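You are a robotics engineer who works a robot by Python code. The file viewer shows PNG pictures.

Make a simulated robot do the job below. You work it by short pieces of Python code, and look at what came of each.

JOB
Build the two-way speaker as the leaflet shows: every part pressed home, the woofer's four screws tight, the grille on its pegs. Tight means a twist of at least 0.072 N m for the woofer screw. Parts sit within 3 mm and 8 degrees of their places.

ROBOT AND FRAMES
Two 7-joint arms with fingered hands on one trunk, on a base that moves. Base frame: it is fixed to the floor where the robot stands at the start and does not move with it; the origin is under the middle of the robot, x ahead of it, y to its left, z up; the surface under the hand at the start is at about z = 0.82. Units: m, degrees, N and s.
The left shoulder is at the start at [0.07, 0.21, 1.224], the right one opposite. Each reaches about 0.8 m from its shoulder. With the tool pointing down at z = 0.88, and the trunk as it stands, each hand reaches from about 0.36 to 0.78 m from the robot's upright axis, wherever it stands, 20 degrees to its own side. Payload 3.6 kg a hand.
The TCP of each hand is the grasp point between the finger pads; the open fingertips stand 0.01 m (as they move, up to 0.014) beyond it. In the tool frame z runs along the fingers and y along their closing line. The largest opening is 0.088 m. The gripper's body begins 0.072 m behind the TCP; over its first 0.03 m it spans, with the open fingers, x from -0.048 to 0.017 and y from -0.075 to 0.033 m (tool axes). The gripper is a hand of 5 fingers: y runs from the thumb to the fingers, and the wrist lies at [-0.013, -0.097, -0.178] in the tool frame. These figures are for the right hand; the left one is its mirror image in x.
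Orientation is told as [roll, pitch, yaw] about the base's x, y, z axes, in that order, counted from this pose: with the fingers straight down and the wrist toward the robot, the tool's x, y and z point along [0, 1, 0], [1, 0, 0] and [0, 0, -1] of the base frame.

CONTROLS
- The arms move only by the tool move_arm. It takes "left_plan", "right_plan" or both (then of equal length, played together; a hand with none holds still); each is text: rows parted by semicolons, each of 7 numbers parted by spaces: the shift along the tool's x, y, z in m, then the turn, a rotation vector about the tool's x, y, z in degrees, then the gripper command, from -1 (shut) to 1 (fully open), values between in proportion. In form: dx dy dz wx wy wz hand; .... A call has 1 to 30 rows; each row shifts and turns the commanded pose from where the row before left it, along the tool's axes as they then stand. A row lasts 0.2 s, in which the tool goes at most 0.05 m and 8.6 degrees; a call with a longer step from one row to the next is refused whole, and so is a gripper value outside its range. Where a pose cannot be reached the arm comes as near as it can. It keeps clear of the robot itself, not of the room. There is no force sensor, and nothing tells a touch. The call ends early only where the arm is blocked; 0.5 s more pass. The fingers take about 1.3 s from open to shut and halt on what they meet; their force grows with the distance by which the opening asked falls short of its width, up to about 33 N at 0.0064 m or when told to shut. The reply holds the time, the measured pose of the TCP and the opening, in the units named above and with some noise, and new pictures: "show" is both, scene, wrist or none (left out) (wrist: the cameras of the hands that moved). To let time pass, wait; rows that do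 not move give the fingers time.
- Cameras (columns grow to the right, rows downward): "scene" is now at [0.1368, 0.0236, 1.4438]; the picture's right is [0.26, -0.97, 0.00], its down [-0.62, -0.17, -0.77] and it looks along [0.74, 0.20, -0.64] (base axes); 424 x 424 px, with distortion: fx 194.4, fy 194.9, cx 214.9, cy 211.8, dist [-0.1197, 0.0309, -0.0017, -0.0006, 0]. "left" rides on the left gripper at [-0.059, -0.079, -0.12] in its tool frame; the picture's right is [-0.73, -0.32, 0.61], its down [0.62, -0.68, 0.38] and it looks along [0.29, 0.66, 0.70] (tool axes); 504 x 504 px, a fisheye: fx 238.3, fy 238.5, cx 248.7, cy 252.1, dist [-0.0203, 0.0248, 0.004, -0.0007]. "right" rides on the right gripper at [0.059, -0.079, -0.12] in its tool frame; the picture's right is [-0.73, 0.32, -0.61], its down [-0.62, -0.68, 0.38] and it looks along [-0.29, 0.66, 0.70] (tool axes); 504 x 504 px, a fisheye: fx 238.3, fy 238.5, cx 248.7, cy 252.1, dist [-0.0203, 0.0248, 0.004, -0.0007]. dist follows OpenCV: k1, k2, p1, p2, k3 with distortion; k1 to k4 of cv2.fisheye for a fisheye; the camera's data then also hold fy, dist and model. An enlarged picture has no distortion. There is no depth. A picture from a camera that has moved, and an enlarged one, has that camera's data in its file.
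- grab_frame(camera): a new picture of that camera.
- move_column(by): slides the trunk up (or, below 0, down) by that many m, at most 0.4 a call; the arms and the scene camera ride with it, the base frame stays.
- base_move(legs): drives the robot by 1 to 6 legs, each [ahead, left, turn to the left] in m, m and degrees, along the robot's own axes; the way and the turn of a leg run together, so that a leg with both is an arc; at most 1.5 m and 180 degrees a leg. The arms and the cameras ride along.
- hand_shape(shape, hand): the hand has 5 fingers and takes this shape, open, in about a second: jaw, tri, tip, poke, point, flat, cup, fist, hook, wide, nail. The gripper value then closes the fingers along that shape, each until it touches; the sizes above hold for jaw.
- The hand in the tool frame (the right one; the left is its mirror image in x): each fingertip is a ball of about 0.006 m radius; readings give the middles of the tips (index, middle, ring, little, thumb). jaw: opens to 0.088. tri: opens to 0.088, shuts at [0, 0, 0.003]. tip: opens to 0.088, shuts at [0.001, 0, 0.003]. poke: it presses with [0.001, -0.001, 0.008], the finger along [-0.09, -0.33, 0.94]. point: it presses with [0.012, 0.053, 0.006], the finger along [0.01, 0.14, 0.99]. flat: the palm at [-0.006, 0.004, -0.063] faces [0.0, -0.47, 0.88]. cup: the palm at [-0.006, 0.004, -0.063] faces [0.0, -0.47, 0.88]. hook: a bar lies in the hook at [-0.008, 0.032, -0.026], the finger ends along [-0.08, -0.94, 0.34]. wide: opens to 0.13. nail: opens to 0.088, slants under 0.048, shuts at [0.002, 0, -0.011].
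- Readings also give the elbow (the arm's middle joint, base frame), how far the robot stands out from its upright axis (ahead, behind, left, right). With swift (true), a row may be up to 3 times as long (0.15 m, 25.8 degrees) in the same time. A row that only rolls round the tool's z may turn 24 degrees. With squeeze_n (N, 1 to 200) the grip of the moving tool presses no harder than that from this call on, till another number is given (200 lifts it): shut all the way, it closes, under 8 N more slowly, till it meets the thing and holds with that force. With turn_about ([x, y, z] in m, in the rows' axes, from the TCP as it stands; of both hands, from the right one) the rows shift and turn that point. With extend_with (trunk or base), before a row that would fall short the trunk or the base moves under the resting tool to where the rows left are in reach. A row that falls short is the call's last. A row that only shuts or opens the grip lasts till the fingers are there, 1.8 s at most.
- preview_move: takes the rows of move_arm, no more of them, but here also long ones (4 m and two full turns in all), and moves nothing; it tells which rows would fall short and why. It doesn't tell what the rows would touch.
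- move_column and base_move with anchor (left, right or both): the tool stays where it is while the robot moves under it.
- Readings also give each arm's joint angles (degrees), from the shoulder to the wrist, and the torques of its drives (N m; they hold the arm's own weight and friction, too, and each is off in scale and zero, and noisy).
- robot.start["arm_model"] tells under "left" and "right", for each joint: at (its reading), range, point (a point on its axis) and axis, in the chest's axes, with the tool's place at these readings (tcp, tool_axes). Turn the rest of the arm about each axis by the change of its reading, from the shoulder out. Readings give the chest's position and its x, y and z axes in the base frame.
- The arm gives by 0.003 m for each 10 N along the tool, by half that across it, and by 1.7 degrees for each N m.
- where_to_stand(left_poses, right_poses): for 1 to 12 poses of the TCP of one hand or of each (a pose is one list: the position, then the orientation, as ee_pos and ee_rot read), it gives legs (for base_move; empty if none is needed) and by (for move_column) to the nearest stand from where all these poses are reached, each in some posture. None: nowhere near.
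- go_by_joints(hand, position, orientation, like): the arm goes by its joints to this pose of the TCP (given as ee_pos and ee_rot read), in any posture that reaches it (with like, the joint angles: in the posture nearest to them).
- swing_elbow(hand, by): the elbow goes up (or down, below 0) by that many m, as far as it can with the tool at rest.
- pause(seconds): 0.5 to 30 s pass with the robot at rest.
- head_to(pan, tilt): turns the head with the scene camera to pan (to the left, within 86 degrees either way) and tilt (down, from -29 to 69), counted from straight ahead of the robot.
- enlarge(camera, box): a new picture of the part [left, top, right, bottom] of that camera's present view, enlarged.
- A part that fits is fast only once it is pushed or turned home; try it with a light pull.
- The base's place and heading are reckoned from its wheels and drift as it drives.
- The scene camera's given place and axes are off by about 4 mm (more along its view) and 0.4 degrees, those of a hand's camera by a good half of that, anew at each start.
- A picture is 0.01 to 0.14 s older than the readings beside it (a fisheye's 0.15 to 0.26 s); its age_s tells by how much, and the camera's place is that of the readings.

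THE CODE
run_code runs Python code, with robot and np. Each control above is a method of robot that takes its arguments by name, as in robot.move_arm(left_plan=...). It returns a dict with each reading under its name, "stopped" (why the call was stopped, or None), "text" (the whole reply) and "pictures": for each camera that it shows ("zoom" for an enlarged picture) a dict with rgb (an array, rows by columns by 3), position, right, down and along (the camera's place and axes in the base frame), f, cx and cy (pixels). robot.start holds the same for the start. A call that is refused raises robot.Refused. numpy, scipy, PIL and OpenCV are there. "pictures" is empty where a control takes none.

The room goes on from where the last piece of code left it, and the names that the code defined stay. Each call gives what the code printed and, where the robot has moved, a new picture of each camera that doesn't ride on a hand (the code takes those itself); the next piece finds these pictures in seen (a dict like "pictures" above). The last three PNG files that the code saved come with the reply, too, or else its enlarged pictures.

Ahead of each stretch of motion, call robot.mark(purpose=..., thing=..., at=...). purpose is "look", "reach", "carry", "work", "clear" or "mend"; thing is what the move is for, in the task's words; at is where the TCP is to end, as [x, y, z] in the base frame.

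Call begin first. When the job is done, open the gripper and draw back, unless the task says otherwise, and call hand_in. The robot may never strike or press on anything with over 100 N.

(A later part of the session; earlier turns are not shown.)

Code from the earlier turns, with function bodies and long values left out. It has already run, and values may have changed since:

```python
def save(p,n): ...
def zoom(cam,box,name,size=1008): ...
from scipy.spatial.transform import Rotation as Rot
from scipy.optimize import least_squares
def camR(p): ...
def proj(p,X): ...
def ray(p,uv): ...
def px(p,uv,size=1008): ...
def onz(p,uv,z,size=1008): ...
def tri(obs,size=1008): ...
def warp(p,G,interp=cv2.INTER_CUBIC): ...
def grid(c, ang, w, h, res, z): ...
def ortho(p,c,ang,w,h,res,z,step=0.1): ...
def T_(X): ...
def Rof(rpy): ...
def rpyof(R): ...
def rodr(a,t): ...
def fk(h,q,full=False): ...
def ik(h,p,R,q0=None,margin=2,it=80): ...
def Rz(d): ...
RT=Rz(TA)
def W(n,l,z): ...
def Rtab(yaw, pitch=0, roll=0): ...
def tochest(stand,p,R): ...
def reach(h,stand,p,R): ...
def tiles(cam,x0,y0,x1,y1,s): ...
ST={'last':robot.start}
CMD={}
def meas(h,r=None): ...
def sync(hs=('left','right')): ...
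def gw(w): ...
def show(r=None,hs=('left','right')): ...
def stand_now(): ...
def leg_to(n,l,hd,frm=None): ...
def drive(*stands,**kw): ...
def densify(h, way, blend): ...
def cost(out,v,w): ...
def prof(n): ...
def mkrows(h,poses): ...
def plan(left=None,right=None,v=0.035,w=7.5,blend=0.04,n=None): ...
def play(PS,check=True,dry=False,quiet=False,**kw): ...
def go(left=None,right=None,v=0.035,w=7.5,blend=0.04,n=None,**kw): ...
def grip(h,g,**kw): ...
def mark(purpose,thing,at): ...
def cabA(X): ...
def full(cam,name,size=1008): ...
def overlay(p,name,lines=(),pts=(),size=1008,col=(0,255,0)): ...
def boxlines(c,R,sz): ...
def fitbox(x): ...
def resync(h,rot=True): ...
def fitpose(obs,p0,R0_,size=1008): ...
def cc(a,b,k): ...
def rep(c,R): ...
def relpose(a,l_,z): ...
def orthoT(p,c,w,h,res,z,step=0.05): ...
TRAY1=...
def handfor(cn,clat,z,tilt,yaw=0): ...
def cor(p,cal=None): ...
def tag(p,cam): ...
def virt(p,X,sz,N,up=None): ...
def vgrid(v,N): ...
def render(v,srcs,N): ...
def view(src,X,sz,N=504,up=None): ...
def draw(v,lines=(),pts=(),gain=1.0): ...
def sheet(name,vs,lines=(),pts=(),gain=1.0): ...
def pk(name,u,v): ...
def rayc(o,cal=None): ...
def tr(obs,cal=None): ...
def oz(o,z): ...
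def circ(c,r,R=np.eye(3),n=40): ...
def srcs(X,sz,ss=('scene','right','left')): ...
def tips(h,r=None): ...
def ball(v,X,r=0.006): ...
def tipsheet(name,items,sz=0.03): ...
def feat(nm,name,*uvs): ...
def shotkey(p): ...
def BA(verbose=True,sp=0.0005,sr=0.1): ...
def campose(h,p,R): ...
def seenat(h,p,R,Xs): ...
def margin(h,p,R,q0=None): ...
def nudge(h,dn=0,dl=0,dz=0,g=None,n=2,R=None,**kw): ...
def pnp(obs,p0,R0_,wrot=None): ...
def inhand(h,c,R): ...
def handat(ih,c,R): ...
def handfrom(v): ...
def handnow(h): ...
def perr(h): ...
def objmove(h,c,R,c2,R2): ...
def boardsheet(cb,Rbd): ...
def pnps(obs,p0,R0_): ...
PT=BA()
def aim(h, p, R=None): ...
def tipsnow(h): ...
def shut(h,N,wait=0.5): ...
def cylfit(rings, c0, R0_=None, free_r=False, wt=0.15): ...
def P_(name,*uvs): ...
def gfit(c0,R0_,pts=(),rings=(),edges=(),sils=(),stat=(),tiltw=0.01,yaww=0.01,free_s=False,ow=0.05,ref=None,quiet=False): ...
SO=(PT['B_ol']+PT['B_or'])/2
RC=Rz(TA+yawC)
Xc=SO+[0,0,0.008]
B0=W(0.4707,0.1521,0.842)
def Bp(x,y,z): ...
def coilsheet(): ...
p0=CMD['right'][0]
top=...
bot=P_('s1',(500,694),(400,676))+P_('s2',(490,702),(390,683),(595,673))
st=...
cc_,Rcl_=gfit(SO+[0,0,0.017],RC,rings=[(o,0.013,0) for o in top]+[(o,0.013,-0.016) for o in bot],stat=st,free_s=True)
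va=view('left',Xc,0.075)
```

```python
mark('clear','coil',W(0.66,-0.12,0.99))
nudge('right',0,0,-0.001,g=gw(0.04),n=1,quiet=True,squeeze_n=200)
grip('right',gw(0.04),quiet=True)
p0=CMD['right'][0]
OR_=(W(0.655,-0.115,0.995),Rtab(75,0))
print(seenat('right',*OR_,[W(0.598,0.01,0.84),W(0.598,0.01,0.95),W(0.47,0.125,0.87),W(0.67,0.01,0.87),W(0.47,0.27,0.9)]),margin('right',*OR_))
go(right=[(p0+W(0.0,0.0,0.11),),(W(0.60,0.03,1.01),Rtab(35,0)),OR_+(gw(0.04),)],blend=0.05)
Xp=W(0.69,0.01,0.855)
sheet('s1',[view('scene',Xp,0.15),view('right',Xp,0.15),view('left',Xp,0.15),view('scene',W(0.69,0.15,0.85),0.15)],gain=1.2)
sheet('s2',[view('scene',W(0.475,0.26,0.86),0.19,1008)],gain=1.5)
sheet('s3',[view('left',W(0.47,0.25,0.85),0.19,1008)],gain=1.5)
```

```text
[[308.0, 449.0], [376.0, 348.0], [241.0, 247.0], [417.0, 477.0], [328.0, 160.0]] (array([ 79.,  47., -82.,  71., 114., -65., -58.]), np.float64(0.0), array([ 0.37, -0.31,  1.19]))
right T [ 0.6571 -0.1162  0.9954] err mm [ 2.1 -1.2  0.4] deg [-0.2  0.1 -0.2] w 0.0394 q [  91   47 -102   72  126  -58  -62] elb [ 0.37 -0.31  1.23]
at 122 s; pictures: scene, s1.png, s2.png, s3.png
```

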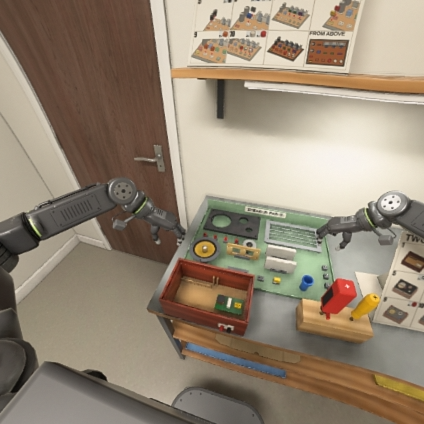

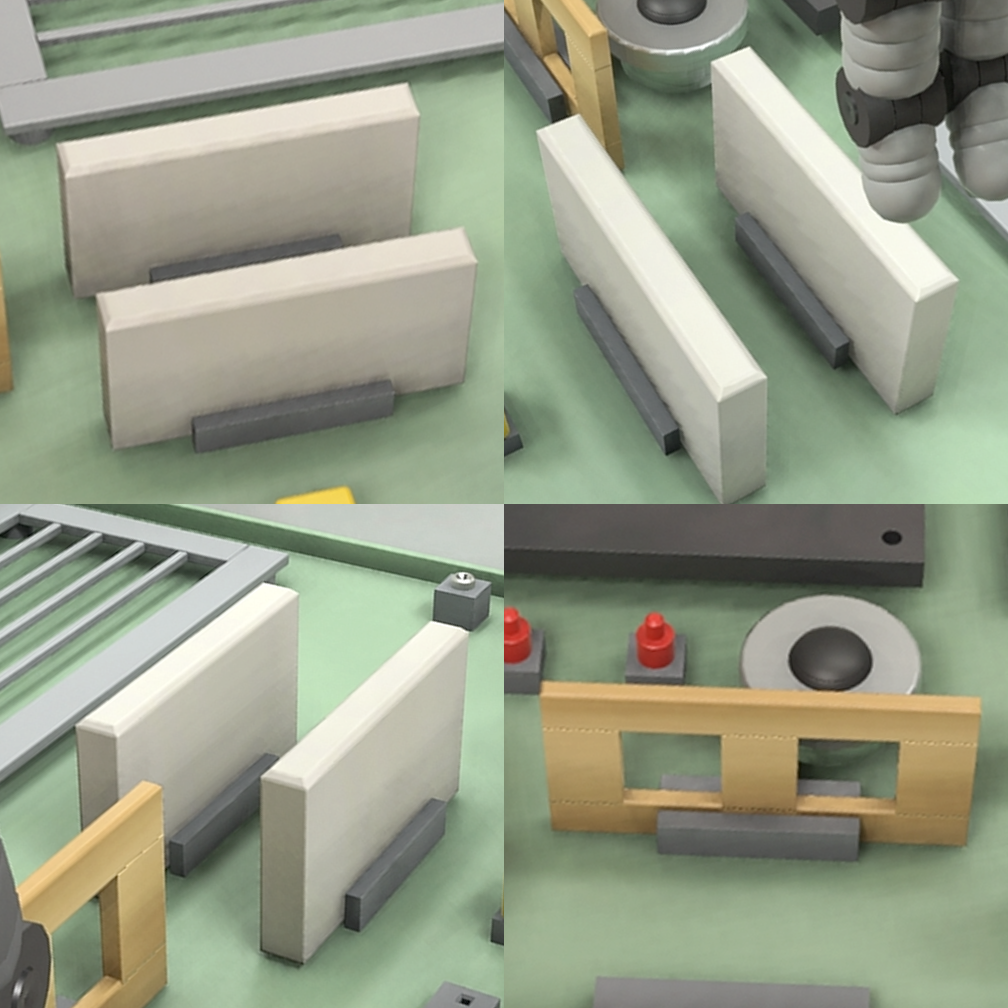

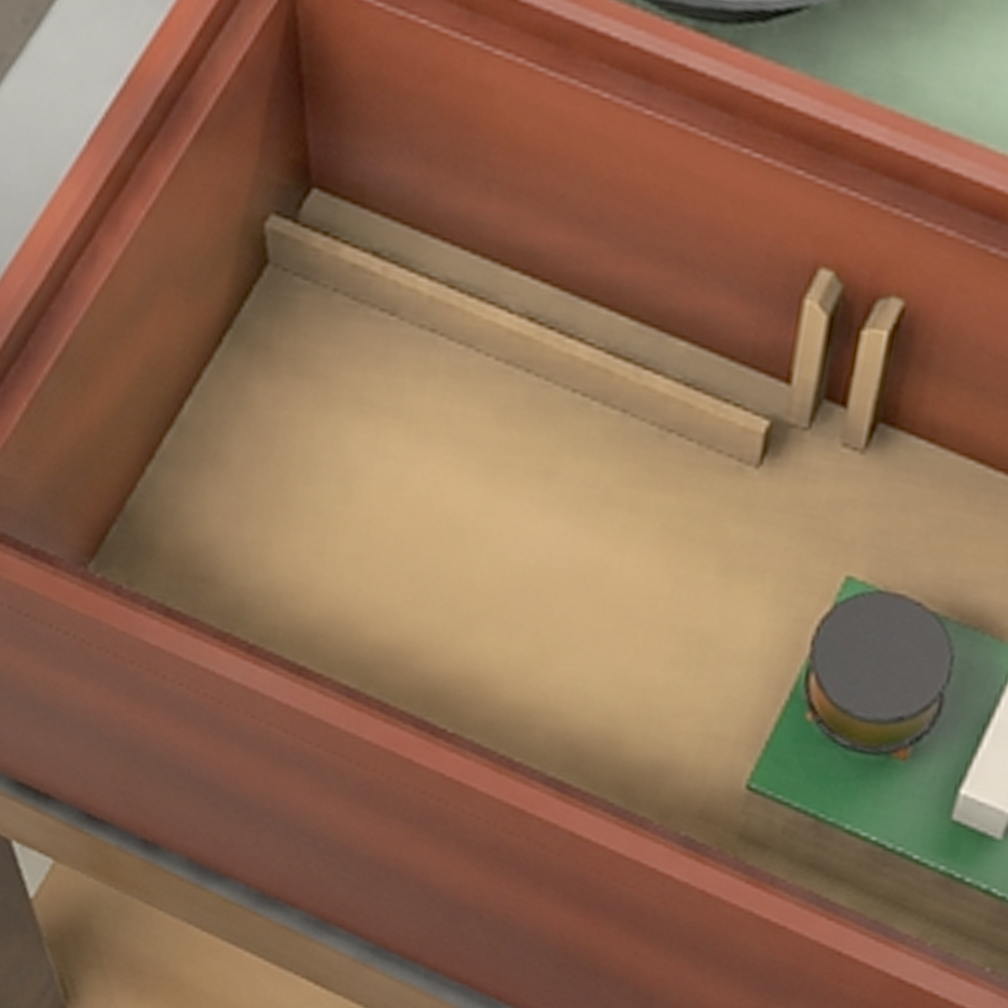

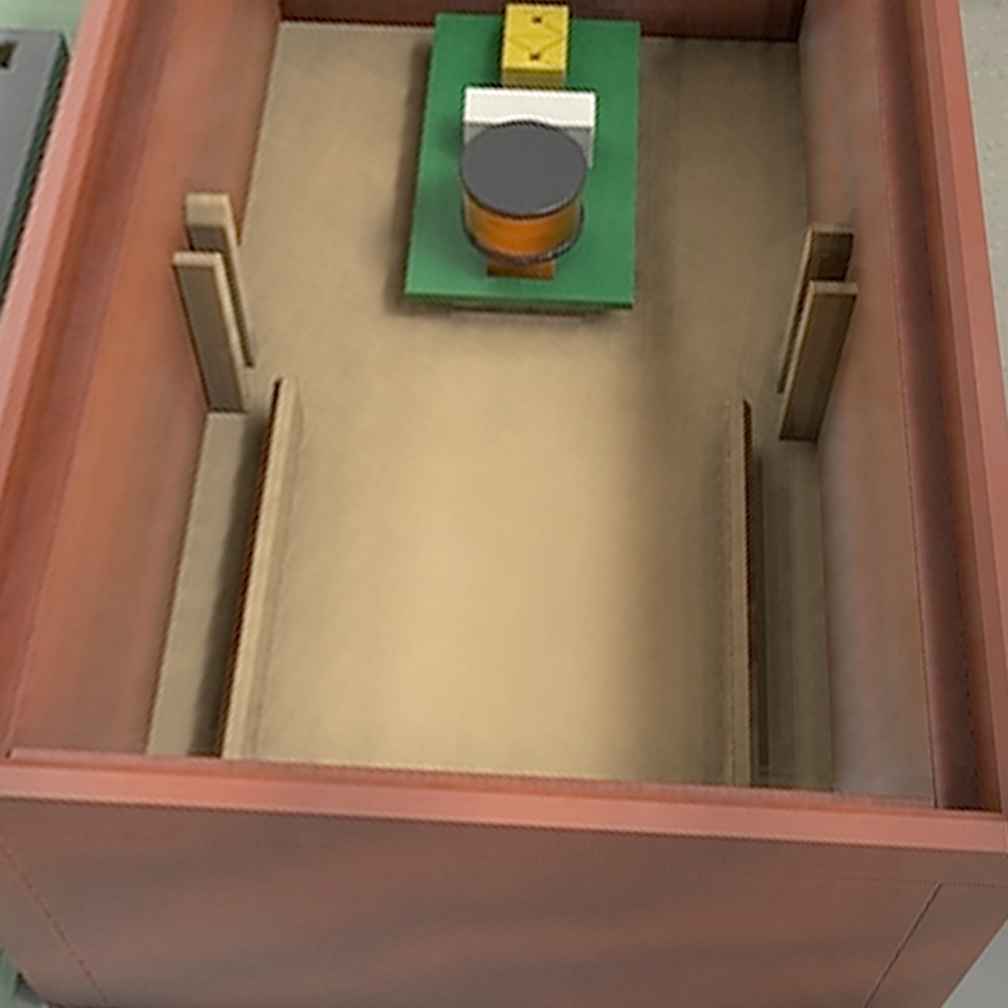

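```python
def t_(nm,*obs): 
    X,e=tr(list(obs)); print(nm,T_(X),e); return X
t_('pad1 top near-left',pk('s1',105,328),pk('s1',541,150),pk('s1',305,788))
t_('pad1 top near-right',pk('s1',477,265),pk('s1',720,400),pk('s1',467,631))
t_('pad1 top far-right',pk('s1',463,228),pk('s1',767,377))
t_('pad1 top far-left',pk('s1',96,296),pk('s1',262,775))
t_('pad1 bot near-left',pk('s1',113,448),pk('s1',303,964))
t_('pad1 bot near-right',pk('s1',465,381),pk('s1',722,503),pk('s1',459,793))
t_('pad2 top near-left',pk('s1',66,178),pk('s1',712,80),pk('s1',117,738))
t_('pad2 top near-right',pk('s1',420,115),pk('s1',918,303),pk('s1',298,593))
t_('brace top right near',pk('s1',981,712),pk('s1',597,42),pk('s1',162,790))
t_('brace bot right near',pk('s1',967,846),pk('s1',167,984))
print('brace top left', T_(oz(pk('s1',541,696),0.883)),T_(oz(pk('s1',541,684),0.883)),T_(oz(pk('s1',981,699),0.883)))
t_('rail top right end',pk('s2',768,424),pk('s3',288,380))
t_('rib L top',pk('s2',822,270),pk('s3',175,256))
t_('rib L bot front',pk('s2',790,424),pk('s3',245,410))
zf=0.8305
for nm,o in [('far wall floor',pk('s3',206,413)),('far wall floor',pk('s3',146,753)),('far corner R',pk('s3',279,23)),('near corner R',pk('s3',799,41)),('near wall floor',pk('s3',817,440)),('near wall floor',pk('s3',834,788)),('near rib',pk('s3',779,437)),('far-left corner',pk('s2',313,190)),('rail bottom L',pk('s2',269,262)),('rail bottom R',pk('s2',758,466)),('ribL',pk('s2',790,424)),('ribL',pk('s2',808,428)),('ribR',pk('s2',842,445)),('ribR',pk('s2',864,451))]:
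    print(nm,(RC.T@(oz(o,zf)-B0)*1000).round(1))
for nm,o in [('rail',pk('s3',275,380)),('rail',pk('s3',297,380)),('rail',pk('s3',220,755)),('rail',pk('s3',243,757)),('nrail',pk('s3',747,400)),('nrail',pk('s3',751,785)),('nrail',pk('s3',732,785))]:
    print(nm,(RC.T@(oz(o,0.8455)-B0)*1000).round(1))
```

```text
pad1 top near-left [0.6464 0.0575 0.8797] [1.4 2.  0.8]
pad1 top near-right [ 0.6463 -0.047   0.882 ] [1.8 1.5 0.4]
pad1 top far-right [ 0.659  -0.0473  0.8833] [1.2 1.2]
pad1 top far-left [0.6588 0.0588 0.8812] [0.3 0.3]
pad1 bot near-left [0.6463 0.0583 0.8246] [0.2 0.2]
pad1 bot near-right [ 0.6459 -0.0466  0.8264] [2.2 2.1 1.4]
pad2 top near-left [0.704  0.0583 0.8794] [1.  1.9 0.9]
pad2 top near-right [ 0.7048 -0.0471  0.8819] [1.1 1.1 0.6]
brace top right near [0.6757 0.083  0.8854] [0.2 1.  1. ]
brace bot right near [0.6754 0.0825 0.8228] [0.1 0.1]
brace top left [0.6767 0.208  0.883 ] [0.6812 0.2084 0.883 ] [0.6825 0.0827 0.883 ]
rail top right end [0.5156 0.2213 0.8455] [0.5 0.5]
rib L top [0.5326 0.2201 0.8802] [0.1 0.1]
rib L bot front [0.5259 0.2195 0.8309] [0.2 0.2]
far wall floor [ 64.3  67.5 -11.5]
far wall floor [ 63.8 144.4 -11.5]
far corner R [ 64.1 -49.1 -11.5]
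near corner R [-62.6 -50.5 -11.5]
near wall floor [-62.6  66.7 -11.5]
near wall floor [-62.9 143.7 -11.5]
near rib [-54.8  66.4 -11.5]
far-left corner [ 63.9 177.5 -11.5]
rail bottom L [ 44.6 177.8 -11.5]
rail bottom R [ 44.7  68.7 -11.5]
ribL [ 56.1  66.8 -11.5]
ribL [ 56.8  63.2 -11.5]
ribR [ 56.2  55.6 -11.5]
ribR [ 56.9  51.1 -11.5]
rail [48.  69.   3.5]
rail [43.6 68.7  3.5]
rail [ 47.  150.4   3.5]
rail [ 43.  150.5   3.5]
nrail [-46.4  68.2   3.5]
nrail [-45.8 150.5   3.5]
nrail [-42.6 150.7   3.5]
at 122 s; pictures: none, as the robot has not moved
```

```python
Rk=Rtab(0.7,0,-12)
for p in [(0.598,0.01,0.842),(0.471,0.126,0.97),(0.471,0.126,0.86)]: print(margin('left',W(*p),Rk))
mark('reach','capacitor',W(0.5984,0.010,0.8415))
go(left=[(W(0.59,0.13,1.0),Rtab(-25,0,-8),gw(0.04)),(W(0.5984,0.010,0.95),Rk,gw(0.028)),(W(0.5984,0.010,0.868),Rk,gw(0.028))],blend=0.06)
perr('left'); print(ST['last']['left_fingertips'])
Xk=W(0.5984,0.0095,0.85)
sheet('s1',[view('left',Xk,0.08),view('right',Xk,0.08),view('scene',Xk,0.08)],pts=list(tipsnow('left')[[0,1,4]])+[PT['ktop'],PT['kh_nl'],PT['kh_nr'],PT['kh_fl']],gain=1.2)
```

```text
(array([ 55.,   6., -84.,  79.,  21., -66.,  85.]), np.float64(0.0), array([0.39, 0.32, 1.05]))
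(array([  95.,   29., -114.,  133.,   38.,  -74.,  121.]), np.float64(0.0), array([0.41, 0.45, 1.24]))
(array([ 53.,  33., -93., 122.,  14., -78.,  99.]), np.float64(0.0), array([0.35, 0.46, 1.07]))
left T [0.5981 0.009  0.8691] err mm [-0.3 -1.   1.1] deg [-0.2 -0.1 -0.1] w 0.0279 q [ 66   8 -94  85  29 -66  95] elb [0.41 0.33 1.11]
left now [0.5968 0.0092 0.8692] err [-1.6 -0.8  1.2] [-0.1   0.03 -0.09]
[[-0.007, 0.0203, 0.0038], [0.0067, 0.0201, 0.0041], [0.0209, -0.0067, -0.0453], [0.0313, -0.0069, -0.0524], [0.0002, -0.0202, 0.0021]]
at 127 s; pictures: scene, s1.png
```

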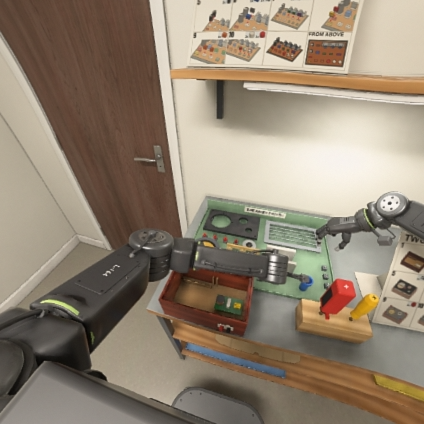

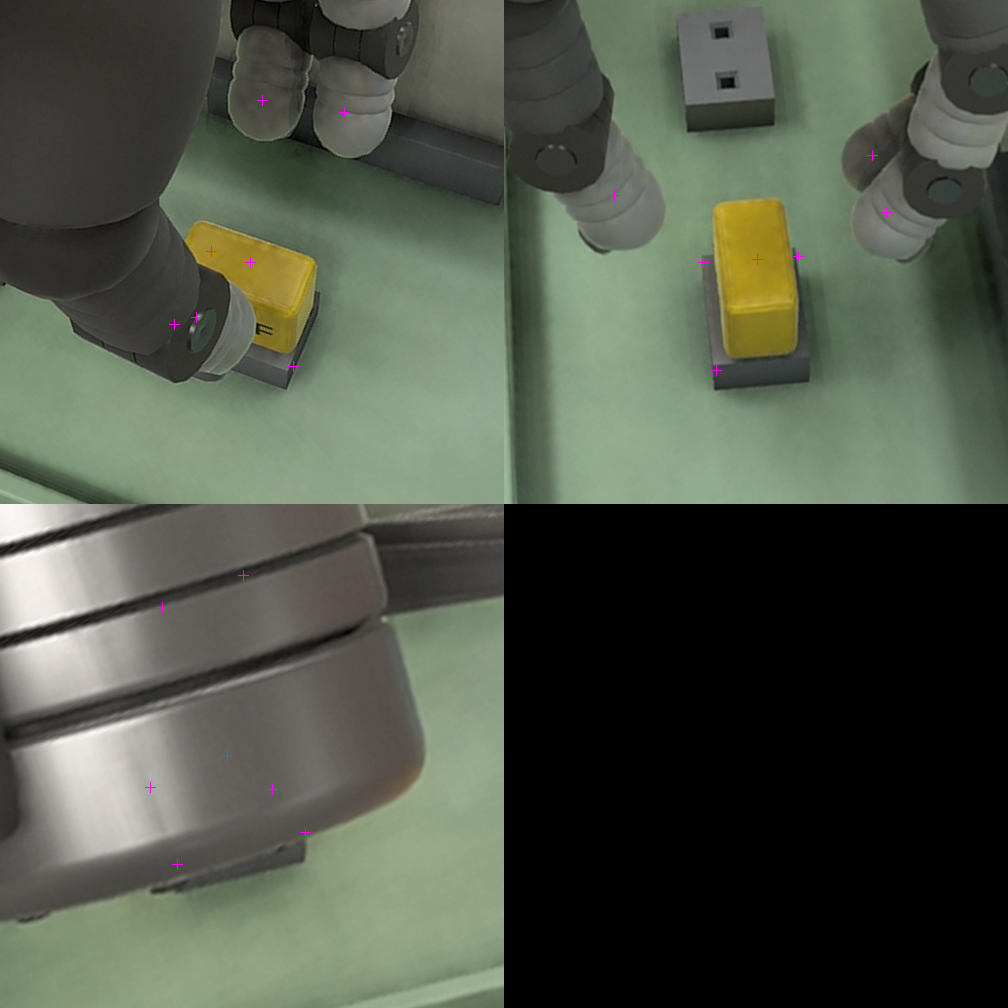

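```python
nudge('left',0.0006,0.0008,-0.0275,g=gw(0.022),n=4)
perr('left'); print([T_(x) for x in tipsnow('left')[[0,1,4]]])
Xk=W(0.5984,0.0095,0.84)
sheet('s1',[view('left',Xk,0.06),view('right',Xk,0.06)],pts=list(tipsnow('left')[[0,1,4]])+[PT['ktop'],PT['kh_nr']],gain=1.2)
```

```text
left T [0.5989 0.0082 0.841 ] err mm [-0.1 -2.6  0.5] deg [-0.2 -0.  -0.1] w 0.0196 q [ 63   7 -95  80  26 -63  95] elb [0.41 0.33 1.08]
left now [0.5991 0.0094 0.8399] err [ 0.1 -1.4 -0.6] [-0.11  0.03 -0.05]
[array([0.6169, 0.0012, 0.8371]), array([0.6154, 0.0155, 0.8365]), array([0.5819, 0.0085, 0.8364])]
at 128 s; pictures: scene, s1.png
```

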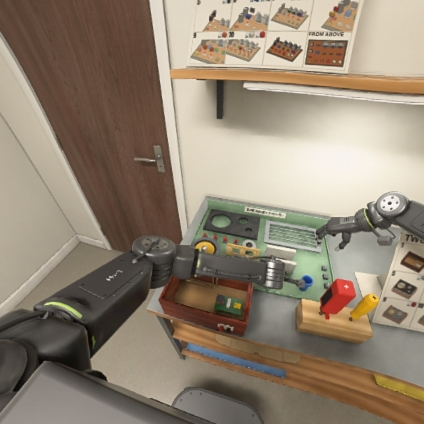

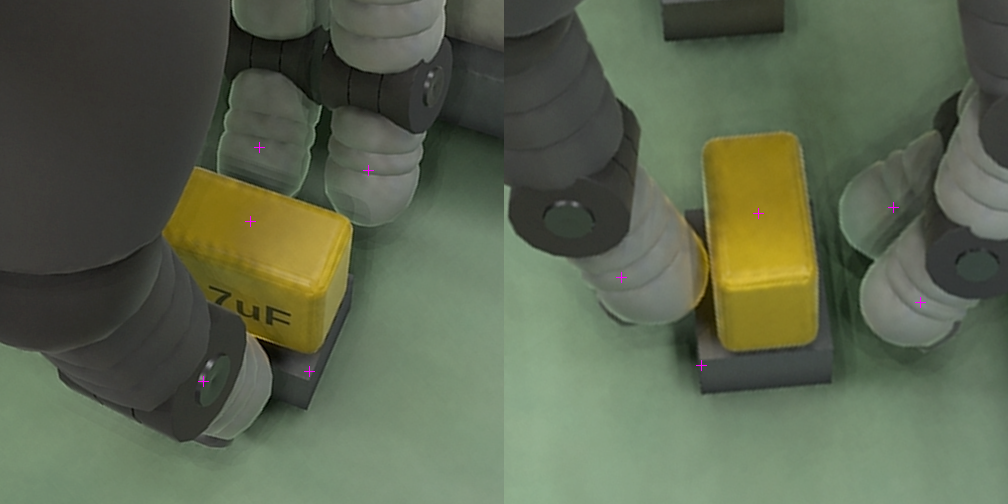

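```python
nudge('left',-0.0018,0.0012,0.0015,n=2,quiet=True)
shut('left',8)
mark('carry','capacitor',W(0.471,0.1255,0.861))
p0=CMD['left'][0]
go(left=[(p0+[0,0,0.02],),(p0+[0,0,0.115],)],v=0.022)
print(ST['last']['left_width'],[ST['last']['left_fingertips'][i] for i in (0,1,4)]); perr('left')
Xk=handnow('left')[0]-[0,0,0.005]
sheet('s1',[view('left',Xk,0.045),view('right',Xk,0.045)],gain=1.3)
```

```text
width 0.0088 [[-0.0065, 0.0093, 0.0036], [0.0074, 0.0094, 0.0031], [-0.0006, -0.0102, 0.0024]]
left T [0.5953 0.0103 0.9579] err mm [-1.9 -1.7  0.9] deg [-0.2 -0.1 -0. ] w 0.0086 q [ 78  11 -94  94  40 -72  96] elb [0.43 0.35 1.17]
0.0086 [[-0.0065, 0.0093, 0.0036], [0.0074, 0.0094, 0.0031], [0.0006, -0.011, 0.0018]]
left now [0.5956 0.0099 0.9574] err [-1.6 -2.1  0.4] [-0.16 -0.04 -0.05]
at 132 s; pictures: scene, s1.png
```

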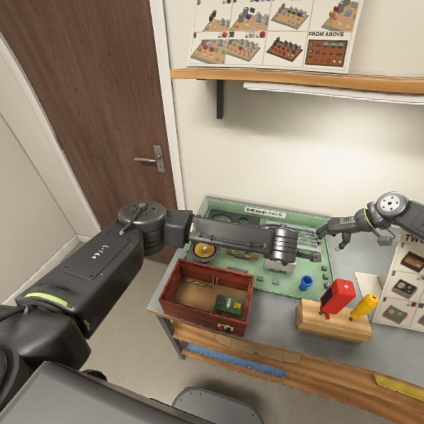

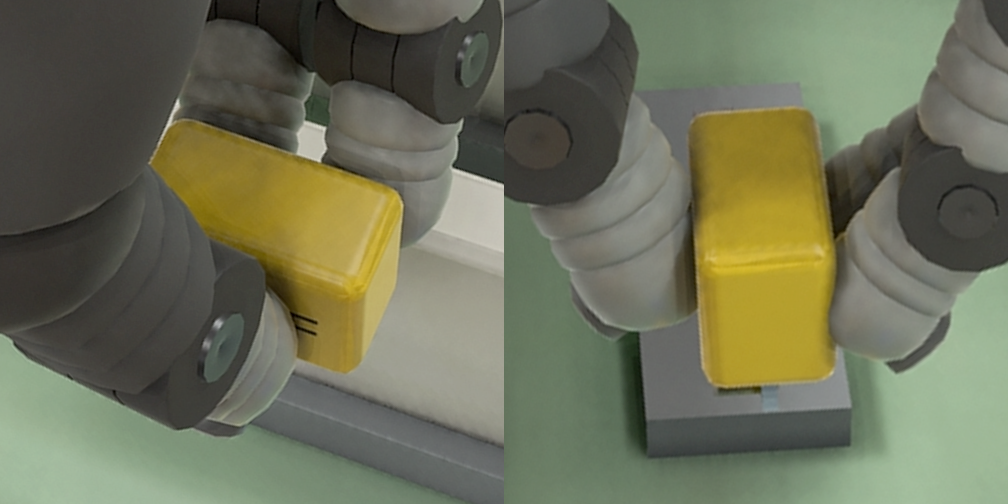

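```python
def ufit(c0,R0_,resid,par0=(),parw=(),stat=(),obs=(),tiltw=0.01,yaww=0.01,ow=0.05,ref=None,quiet=False,cw=3):
    # generic: resid(c,R,par,rayfn)-> list in m
    allo=list(obs)+[t[0] for t in stat]; keys=[]
    def same(k,j): return k[0]==j[0] and np.linalg.norm(np.array(k[1:])-j[1:])<0.0006
    for o in allo:
        k=shotkey(o[0])
        if not any(same(k,j) for j in keys): keys.append(k)
    RY={id(o):([i for i,j in enumerate(keys) if same(shotkey(o[0]),j)][0],)+rayc(o) for o in allo}
    wts=np.array([ow*(8 if (ref and k[0]==ref) else 1) for k in keys]); npar=len(par0)
    def f(x,full=True):
        R=Rot.from_rotvec(RT@x[3:6]).as_matrix()@R0_; par=x[6:6+npar]; off=x[6+npar:].reshape(-1,3)
        def rf(o): i,c,d=RY[id(o)]; return c+off[i],d
        out=list(np.array(resid(x[:3],R,par,rf))*1000)
        for o,X in stat:
            c,d=rf(o); v=X-c; out+=list((v-d*(v@d))*1000)
        if not full: return np.array(out)
        return np.r_[out,np.degrees(x[3:5])*tiltw,np.degrees(x[5])*yaww,(par-par0)*1000*np.array(parw),(off*wts[:,None]).ravel()*1000,(x[:3]-c0)*cw]
    s=least_squares(f,np.r_[c0,0,0,0,par0,np.zeros(3*len(keys))],x_scale=[.001]*3+[.01]*3+[.001]*(npar+3*len(keys))); R=Rot.from_rotvec(RT@s.x[3:6]).as_matrix()@R0_
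    res=f(s.x,False); off=s.x[6+npar:].reshape(-1,3)
    if not quiet: print('centre',T_(s.x[:3]),'rpy',Rot.from_matrix(RT.T@R).as_euler('xyz',degrees=True).round(2),'par',(s.x[6:6+npar]*1000).round(2),'rms %.2f max %.2f'%(np.sqrt((res**2).mean()),np.abs(res).max()),{k[0]:(o@RT*1000).round(1).tolist() for k,o in zip(keys,off)})
    ufit.off={k[0]:o for k,o in zip(keys,off)}; ufit.res=res; ufit.par=s.x[6:6+npar]
    return s.x[:3],R
def boxfit(c0,R0_,dims,E,r=0.0,pts=(),dimw=(0.3,0.3,0.3),**kw):
    # origin: bottom centre. E: (obs,(sx,sy,sz)) with None along the edge; sz 0 bottom,1 top. pts: (obs, fn(par)->local)
    def resid(c,R,par,rf):
        out=[]
        for o,sg in E:
            cc,d=rf(o); ax=[i for i in range(3) if sg[i] is None]
            A=np.array([(sg[0] or 0)*(par[0]/2-r),(sg[1] or 0)*(par[1]/2-r),0 if sg[2] is None else (r if sg[2]==0 else par[2]-r)])
            v=c+R@A-cc
            if not ax: out+=list(v-d*(v@d)); continue
            m=np.cross(R[:,ax[0]],d); m/=np.linalg.norm(m)
            if r>0:
                ctr=c+R@np.array([0,0,par[2]/2])-cc
                if (ctr-v)@m<0: m=-m
            out.append(v@m-r)
        for o,fn in pts:
            cc,d=rf(o); v=c+R@np.array(fn(par),float)-cc; out+=list(v-d*(v@d))
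        return out
    return ufit(c0,R0_,resid,np.array(dims,float),dimw,obs=[e[0] for e in E]+[p[0] for p in pts],**kw)
N_=None
def E_(name,*groups): return [(pk(name,*uv),sg) for sg,uvs in groups for uv in uvs]
E=E_('s1',((1,N_,1),[(230,134),(350,172)]),((1,-1,N_),[(401,215),(396,275)]),((N_,-1,0),[(385,317),(368,352)]),((-1,N_,0),[(305,361),(335,370)]),((N_,1,1),[(160,147),(168,132)]),
  ((N_,1,1),[(720,111),(790,107)]),((-1,N_,1),[(690,150),(696,235)]),((-1,-1,N_),[(699,300),(702,360)]),((N_,-1,0),[(730,387),(800,383)]),((1,N_,1),[(822,140),(832,220)]),((1,-1,N_),[(836,280),(834,355)]))
ck,Rkk=boxfit(Xk-[0,0,0.006],RC,(0.011,0.020,0.015),E,r=0.0014,pts=[(pk('s1',771,409),lambda p:(0,-0.006,-0.0055))],dimw=(0.1,0.1,0.1),ref='left')
print(ufit.res.round(2)); KD=ufit.par.copy()
ph,Rh=handnow('left'); IHk=(Rh.T@(ck-ph),Rh.T@Rkk); print(IHk[0])
```

```text
centre [0.5932 0.0069 0.9501] rpy [-3.59 -1.21 -1.13] par [11.33 20.83 15.51] rms 0.09 max 0.26 {'left': [0.0, -0.1, -0.0], 'right': [-2.3, 4.1, 0.1]}
[-0.02 -0.04  0.17 -0.26  0.11  0.02  0.01 -0.1   0.02  0.04 -0.01  0.01  0.05  0.01  0.05  0.04 -0.06 -0.07  0.08  0.05  0.07 -0.17 -0.16  0.08  0.11]
[-0.0014 -0.0024  0.0077]
at 132 s; pictures: none, as the robot has not moved
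```

```python
Xk0=W(0.5984,0.0095,0.84)
sheet('s2',[view(TRAY1['scene'],Xk0,0.04),view(TRAY1['right'],Xk0,0.04),view(TRAY1['left'],Xk0,0.04),view('left',W(0.5984,0.0095,0.83),0.04)],gain=1.2)
```

```text
at 132 s; pictures: s2.png
```

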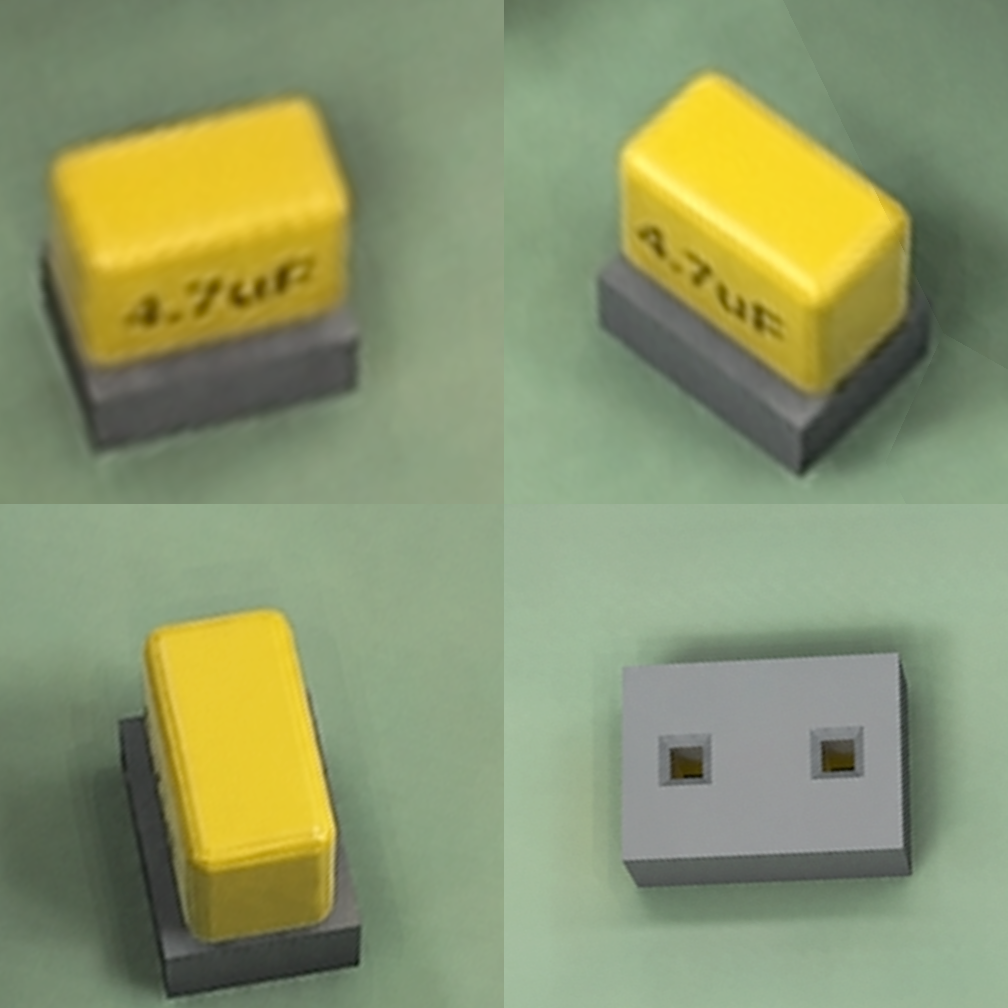

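```python
E2=E_('s2',((1,N_,1),[(100,141),(270,98)]),((-1,N_,0),[(130,362),(320,317)]),((N_,-1,1),[(325,130),(345,180)]),((-1,-1,N_),[(349,240),(347,290)]),((N_,1,0),[(62,290),(80,345)]),
 ((N_,1,1),[(640,127),(690,78)]),((1,N_,1),[(740,88),(880,189)]),((-1,1,N_),[(619,180),(621,235)]),((-1,N_,0),[(650,277),(790,385)]),((N_,-1,0),[(840,378),(895,318)]),((1,-1,N_),[(910,240),(908,290)]),
 ((N_,-1,1),[(180,622),(265,610)]),((-1,N_,1),[(299,650),(330,800)]),((1,N_,0),[(157,770),(182,900)]),((N_,1,0),[(215,941),(310,930)]),((-1,1,N_),[(336,850),(334,900)]),((1,-1,N_),[(144,670),(147,715)]))
_=boxfit(W(0.5984,0.0095,0.8307),RC,(0.011,0.020,0.015),E2,r=0.0014,dimw=(0.01,0.01,0.01)); KD=ufit.par.copy()
ck,Rkk=boxfit(Xk-[0,0,0.006],RC,KD,E,r=0.0014,pts=[(pk('s1',771,409),lambda p:(0,-0.006,-0.0055))],dimw=(1,1,1),ref='left')
print(ufit.res.round(2))
ph,Rh=handnow('left'); IHk=(Rh.T@(ck-ph),Rh.T@Rkk); print(IHk[0])
```

```text
centre [0.5994 0.0102 0.8291] rpy [ 0.35 -0.59  0.4 ] par [11.91 21.81 16.17] rms 0.11 max 0.33 {'scene': [0.5, 0.5, -1.3], 'right': [-0.6, -1.0, 0.4], 'left': [0.1, 0.5, 1.0]}
centre [0.5967 0.0083 0.9438] rpy [-4.4  -1.19 -1.28] par [11.8  21.71 16.16] rms 0.13 max 0.32 {'left': [-0.0, 0.0, 0.0], 'right': [0.7, -0.9, -0.3]}
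[ 0.03 -0.06  0.25 -0.32  0.08 -0.    0.02 -0.08 -0.01  0.02 -0.02  0.01  0.05 -0.03 -0.   -0.01 -0.15 -0.17  0.02  0.01  0.04 -0.21 -0.2   0.18  0.22]
[0.0012 0.0011 0.0136]
at 132 s; pictures: none, as the robot has not moved
```

```python
IHk=(np.array([0.0009,0.0006,0.0128]),Rh.T@RT@Rot.from_euler('xyz',[-3,-1.1,-1.2],degrees=True).as_matrix())
SYt=Bp(0,-0.027,0.008)
hp,hR=handat(IHk,SYt+[0,0,0.011],RC); print(T_(hp),rpyof(RT.T@hR))
hp=hp+W(0.0005,0.0015,0)
go(left=[(np.r_[hp[:2],0.962],hR),(hp,hR)],v=0.03,blend=0.025)
perr('left'); print([ST['last']['left_fingertips'][i] for i in (0,1,4)])
Xc=SYt+[0,0,0.008]
def capsheet():
    pts=[Bp(0.024,-0.042,0),Bp(-0.024,-0.042,0),Bp(0.007,-0.037,0.008),Bp(-0.007,-0.037,0.008),Bp(-0.007,-0.037,0)]
    sheet('s1',[view('left',Xc,0.07,1008)],gain=1.4,pts=pts); sheet('s2',[view('scene',Xc,0.07),view('right',Xc,0.07)],gain=1.4,pts=pts)
capsheet()
```

```text
[0.4706 0.1262 0.8738] [-9.1254  0.9657  2.6495]
left T [0.4696 0.1279 0.8743] err mm [-1.6  0.1  0.5] deg [ 0.  -0.2 -0. ] w 0.0086 q [  88   21 -127  124   26  -72  131] elb [0.43 0.41 1.21]
left now [0.4694 0.1278 0.8729] err [-1.7  0.1 -0.9] [ 0.16  0.05 -0.06]
[[-0.0065, 0.0093, 0.0036], [0.0074, 0.0094, 0.0031], [0.0006, -0.011, 0.0018]]
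at 135 s; pictures: scene, s1.png, s2.png
```

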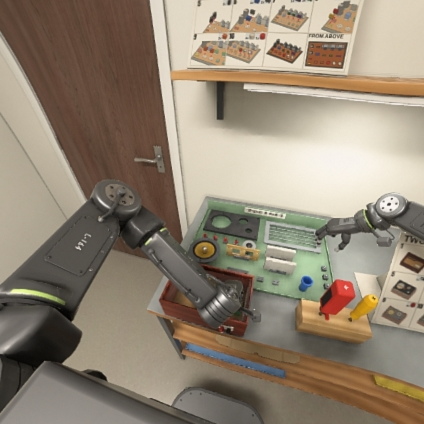

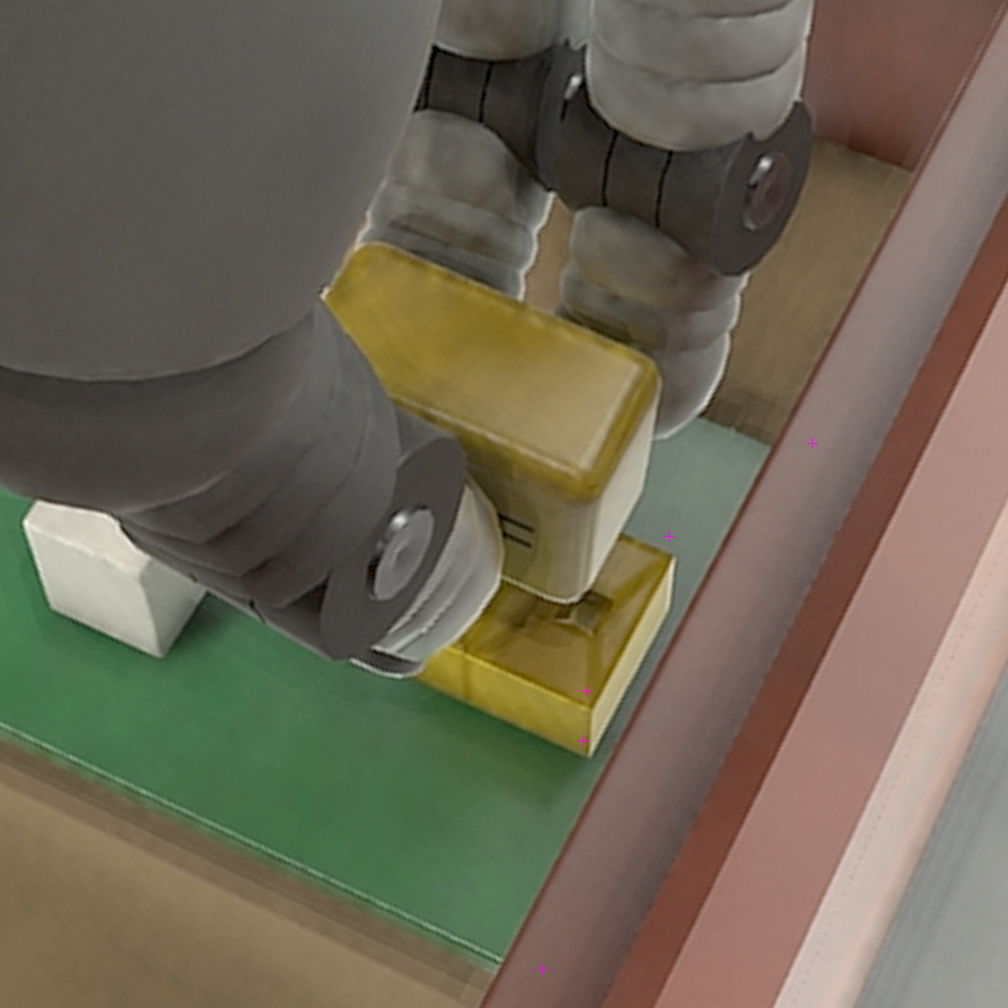

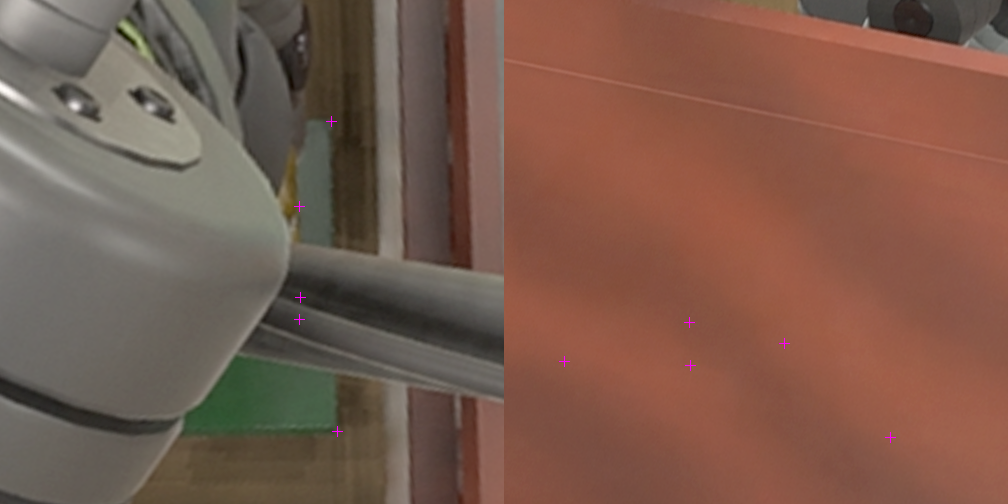

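```python
sheet('s2',[view('scene',Xc+W(0,-0.012,0),0.05,1008)],gain=1.5)
E=E_('s1',((1,N_,1),[(420,256),(600,332)]),((1,-1,N_),[(659,410),(651,460)]),((N_,-1,0),[(630,520),(595,582)]),((-1,N_,0),[(505,579),(550,600)]),((N_,1,1),[(330,290),(352,254)]))
st=[(pk('s1',673,555),Bp(0.007,-0.037,0.008)),(pk('s1',592,707),Bp(-0.007,-0.037,0.008)),(pk('s1',589,757),Bp(-0.007,-0.037,0)),(pk('s1',585,613),Bp(0,-0.033,0.008)),(pk('s1',162,657),Bp(-0.014,-0.005,0)),(pk('s1',139,575),Bp(-0.014,-0.005,0.0135)),(pk('s1',23,523),Bp(-0.014,0.005,0.0135))]
ph,Rh=handnow('left'); c0=ph+Rh@IHk[0]; print(T_(c0))
ck,Rkk=boxfit(c0,Rh@IHk[1],KD,E,r=0.0014,dimw=(1,1,1),stat=st,cw=60,tiltw=0.03,yaww=0.03)
def leads(ck,Rkk): print('leads rel holes',[(RC.T@(ck+Rkk@[0,s*0.006,-0.006]-Bp(0,-0.027+s*0.006,0.008))*1000).round(1) for s in (1,-1)])
leads(ck,Rkk)
```

```text
[0.4698 0.1267 0.8601]
centre [0.4699 0.1273 0.8629] rpy [ 1.23 -0.37  0.64] par [11.92 21.86 16.18] rms 0.12 max 0.29 {'left': [0.0, 0.5, 2.4]}
leads rel holes [array([-1.1,  2.4,  7. ]), array([-1.1,  2.4,  6.8])]
at 135 s; pictures: s2.png
```

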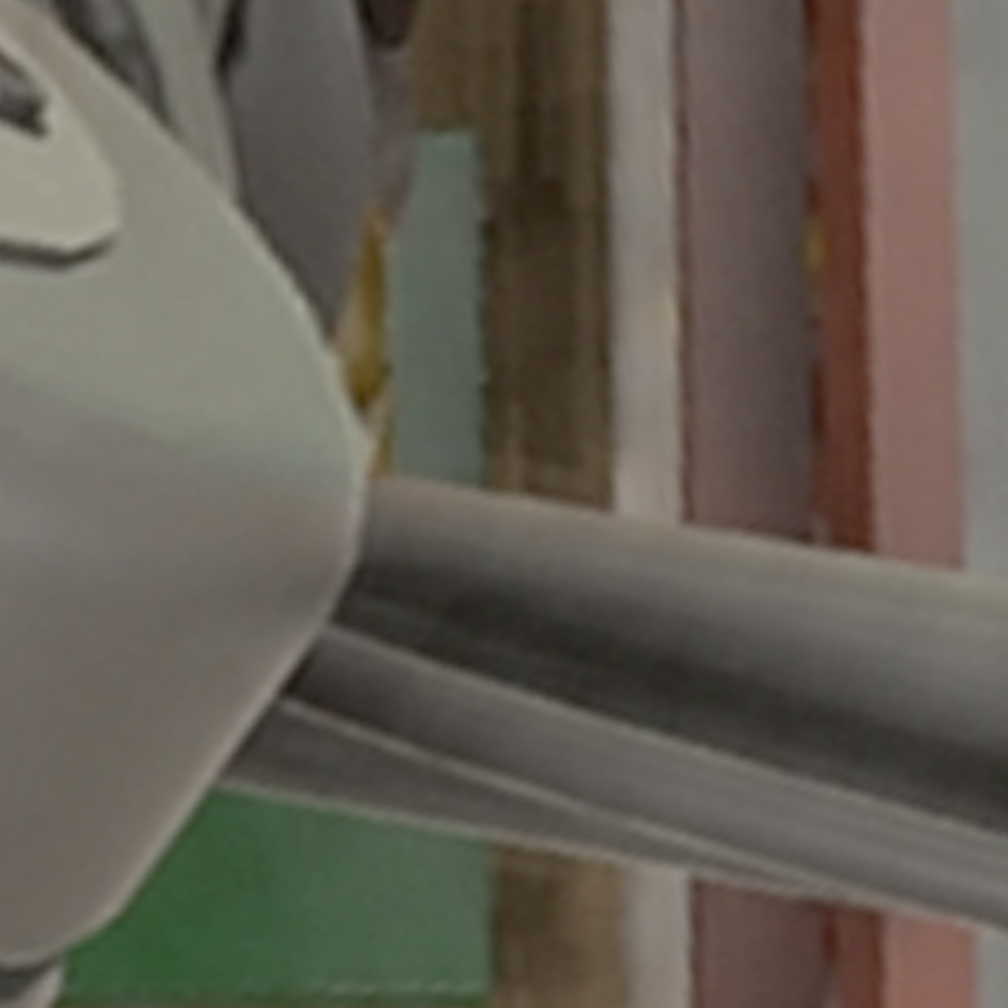

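```python
mark('work','capacitor',W(0.471,0.1255,0.861))
nudge('left',0.0011,-0.0022,-0.0052,n=3)
perr('left'); print([ST['last']['left_fingertips'][i] for i in (0,1,4)])
def capsheet():
    sheet('s1',[view('left',Xc,0.07,1008)],gain=1.4); sheet('s2',[view('scene',Xc+W(0,-0.012,0),0.05)],gain=1.5)
capsheet()
```

```text
left T [0.4714 0.1248 0.8683] err mm [-0.8 -0.8 -0.3] deg [-0.1 -0.2  0.1] w 0.0085 q [  87   20 -127  122   26  -72  131] elb [0.43 0.4  1.2 ]
left now [0.4715 0.1231 0.8671] err [-0.7 -2.5 -1.5] [0.13 0.02 0.04]
[[-0.0083, 0.0093, 0.0028], [0.0074, 0.0094, 0.0031], [0.0006, -0.011, 0.0018]]
at 136 s; pictures: scene, s1.png, s2.png
```

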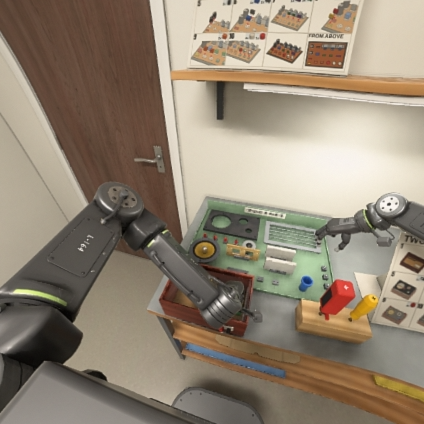

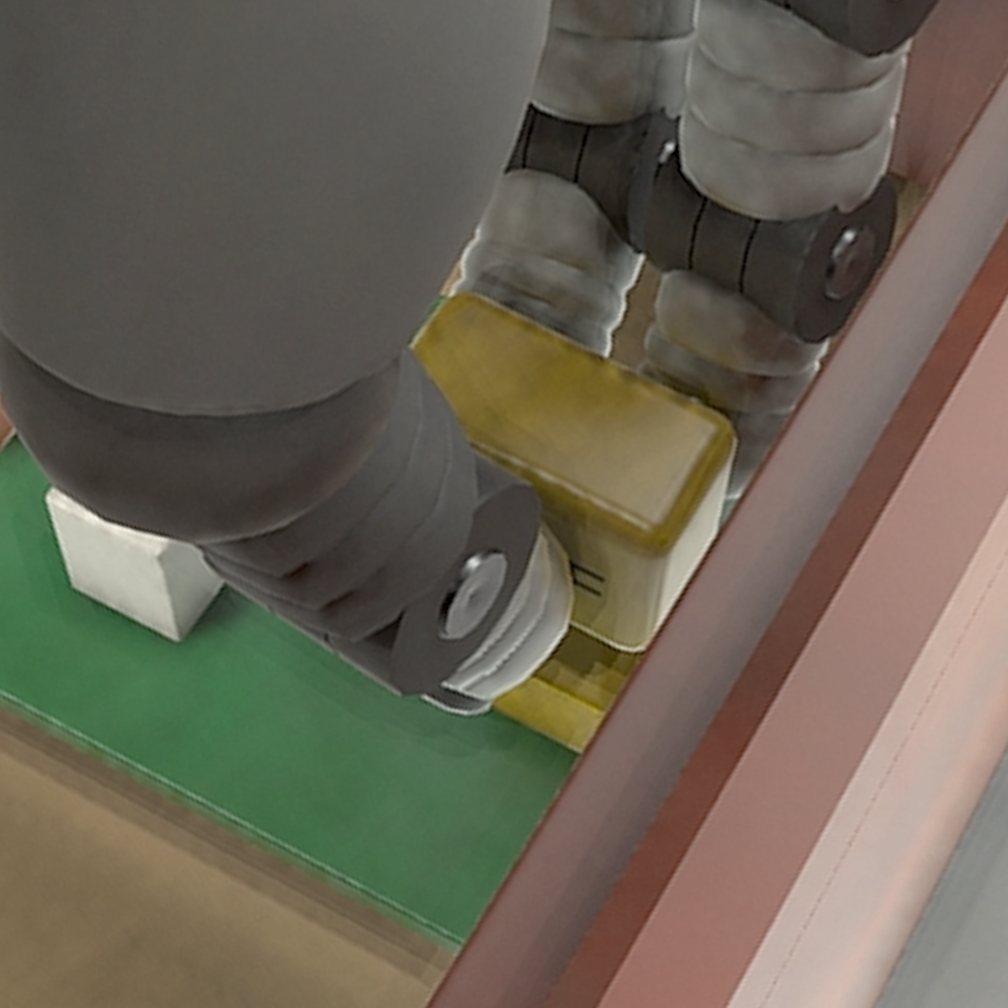

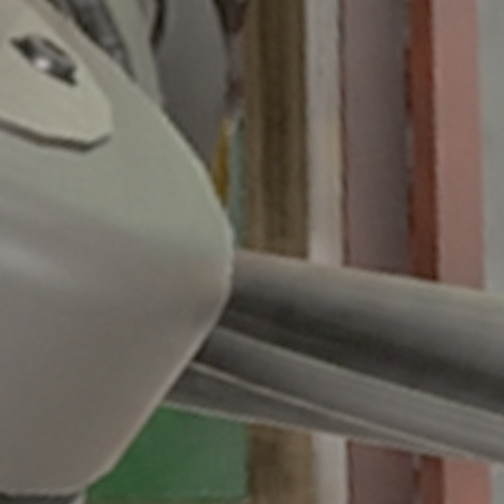

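```python
E=E_('s1',((1,N_,1),[(500,306),(680,391)]),((1,-1,N_),[(735,460),(726,505)]),((-1,N_,0),[(575,625),(615,647)]),((N_,1,1),[(418,340),(446,303)]))
st=[(pk('s1',178,642),Bp(-0.014,-0.005,0)),(pk('s1',158,561),Bp(-0.014,-0.005,0.0135)),(pk('s1',48,501),Bp(-0.014,0.005,0.0135)),(pk('s1',74,588),Bp(-0.014,0.005,0))]
IHk=(Rh.T@(ck-ph-ufit.off['left']),Rh.T@Rkk)
ph,Rh=handnow('left'); c0=ph+Rh@IHk[0]; print(T_(c0))
ck,Rkk=boxfit(c0,Rh@IHk[1],KD,E,r=0.0014,dimw=(1,1,1),stat=st,cw=30,tiltw=0.05,yaww=0.05)
leads(ck,Rkk)
for uv in [(540,727),(580,751)]: print((RC.T@(oz(pk('s1',*uv),0.842-ufit.off['left'][2])+ufit.off['left']-B0)*1000).round(1))
```

```text
[0.4719 0.122  0.8547]
centre [0.4699 0.1217 0.8611] rpy [ 1.2  -0.51  0.82] par [11.91 21.85 16.18] rms 0.12 max 0.25 {'left': [-2.3, -0.3, 6.7]}
leads rel holes [array([-1.2, -3.2,  5.2]), array([-1.1, -3.2,  5. ])]
[ -6.2 -32.7   0. ]
[ -6.5 -36.3   0. ]
at 136 s; pictures: none, as the robot has not moved
```

```python
C0=B0+RC@np.array([0.0005,0.064,0]); C0[2]=0
def Cp(v,u,z): return C0+RC@np.array([v,u,z])
cs=[Cp(0.0748,-0.1255,0.919),Cp(-0.0748,-0.1255,0.919),Cp(0.0748,0.1255,0.919),Cp(-0.0748,0.1255,0.919)]
sheet('s3',[view('left',cs[0],0.04),view('left',cs[1],0.03),view('scene',cs[0],0.04),view('scene',cs[1],0.04)],pts=cs,gain=1.3)
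full('left','b1');
```

```text
at 136 s; pictures: s3.png, b1.png
```

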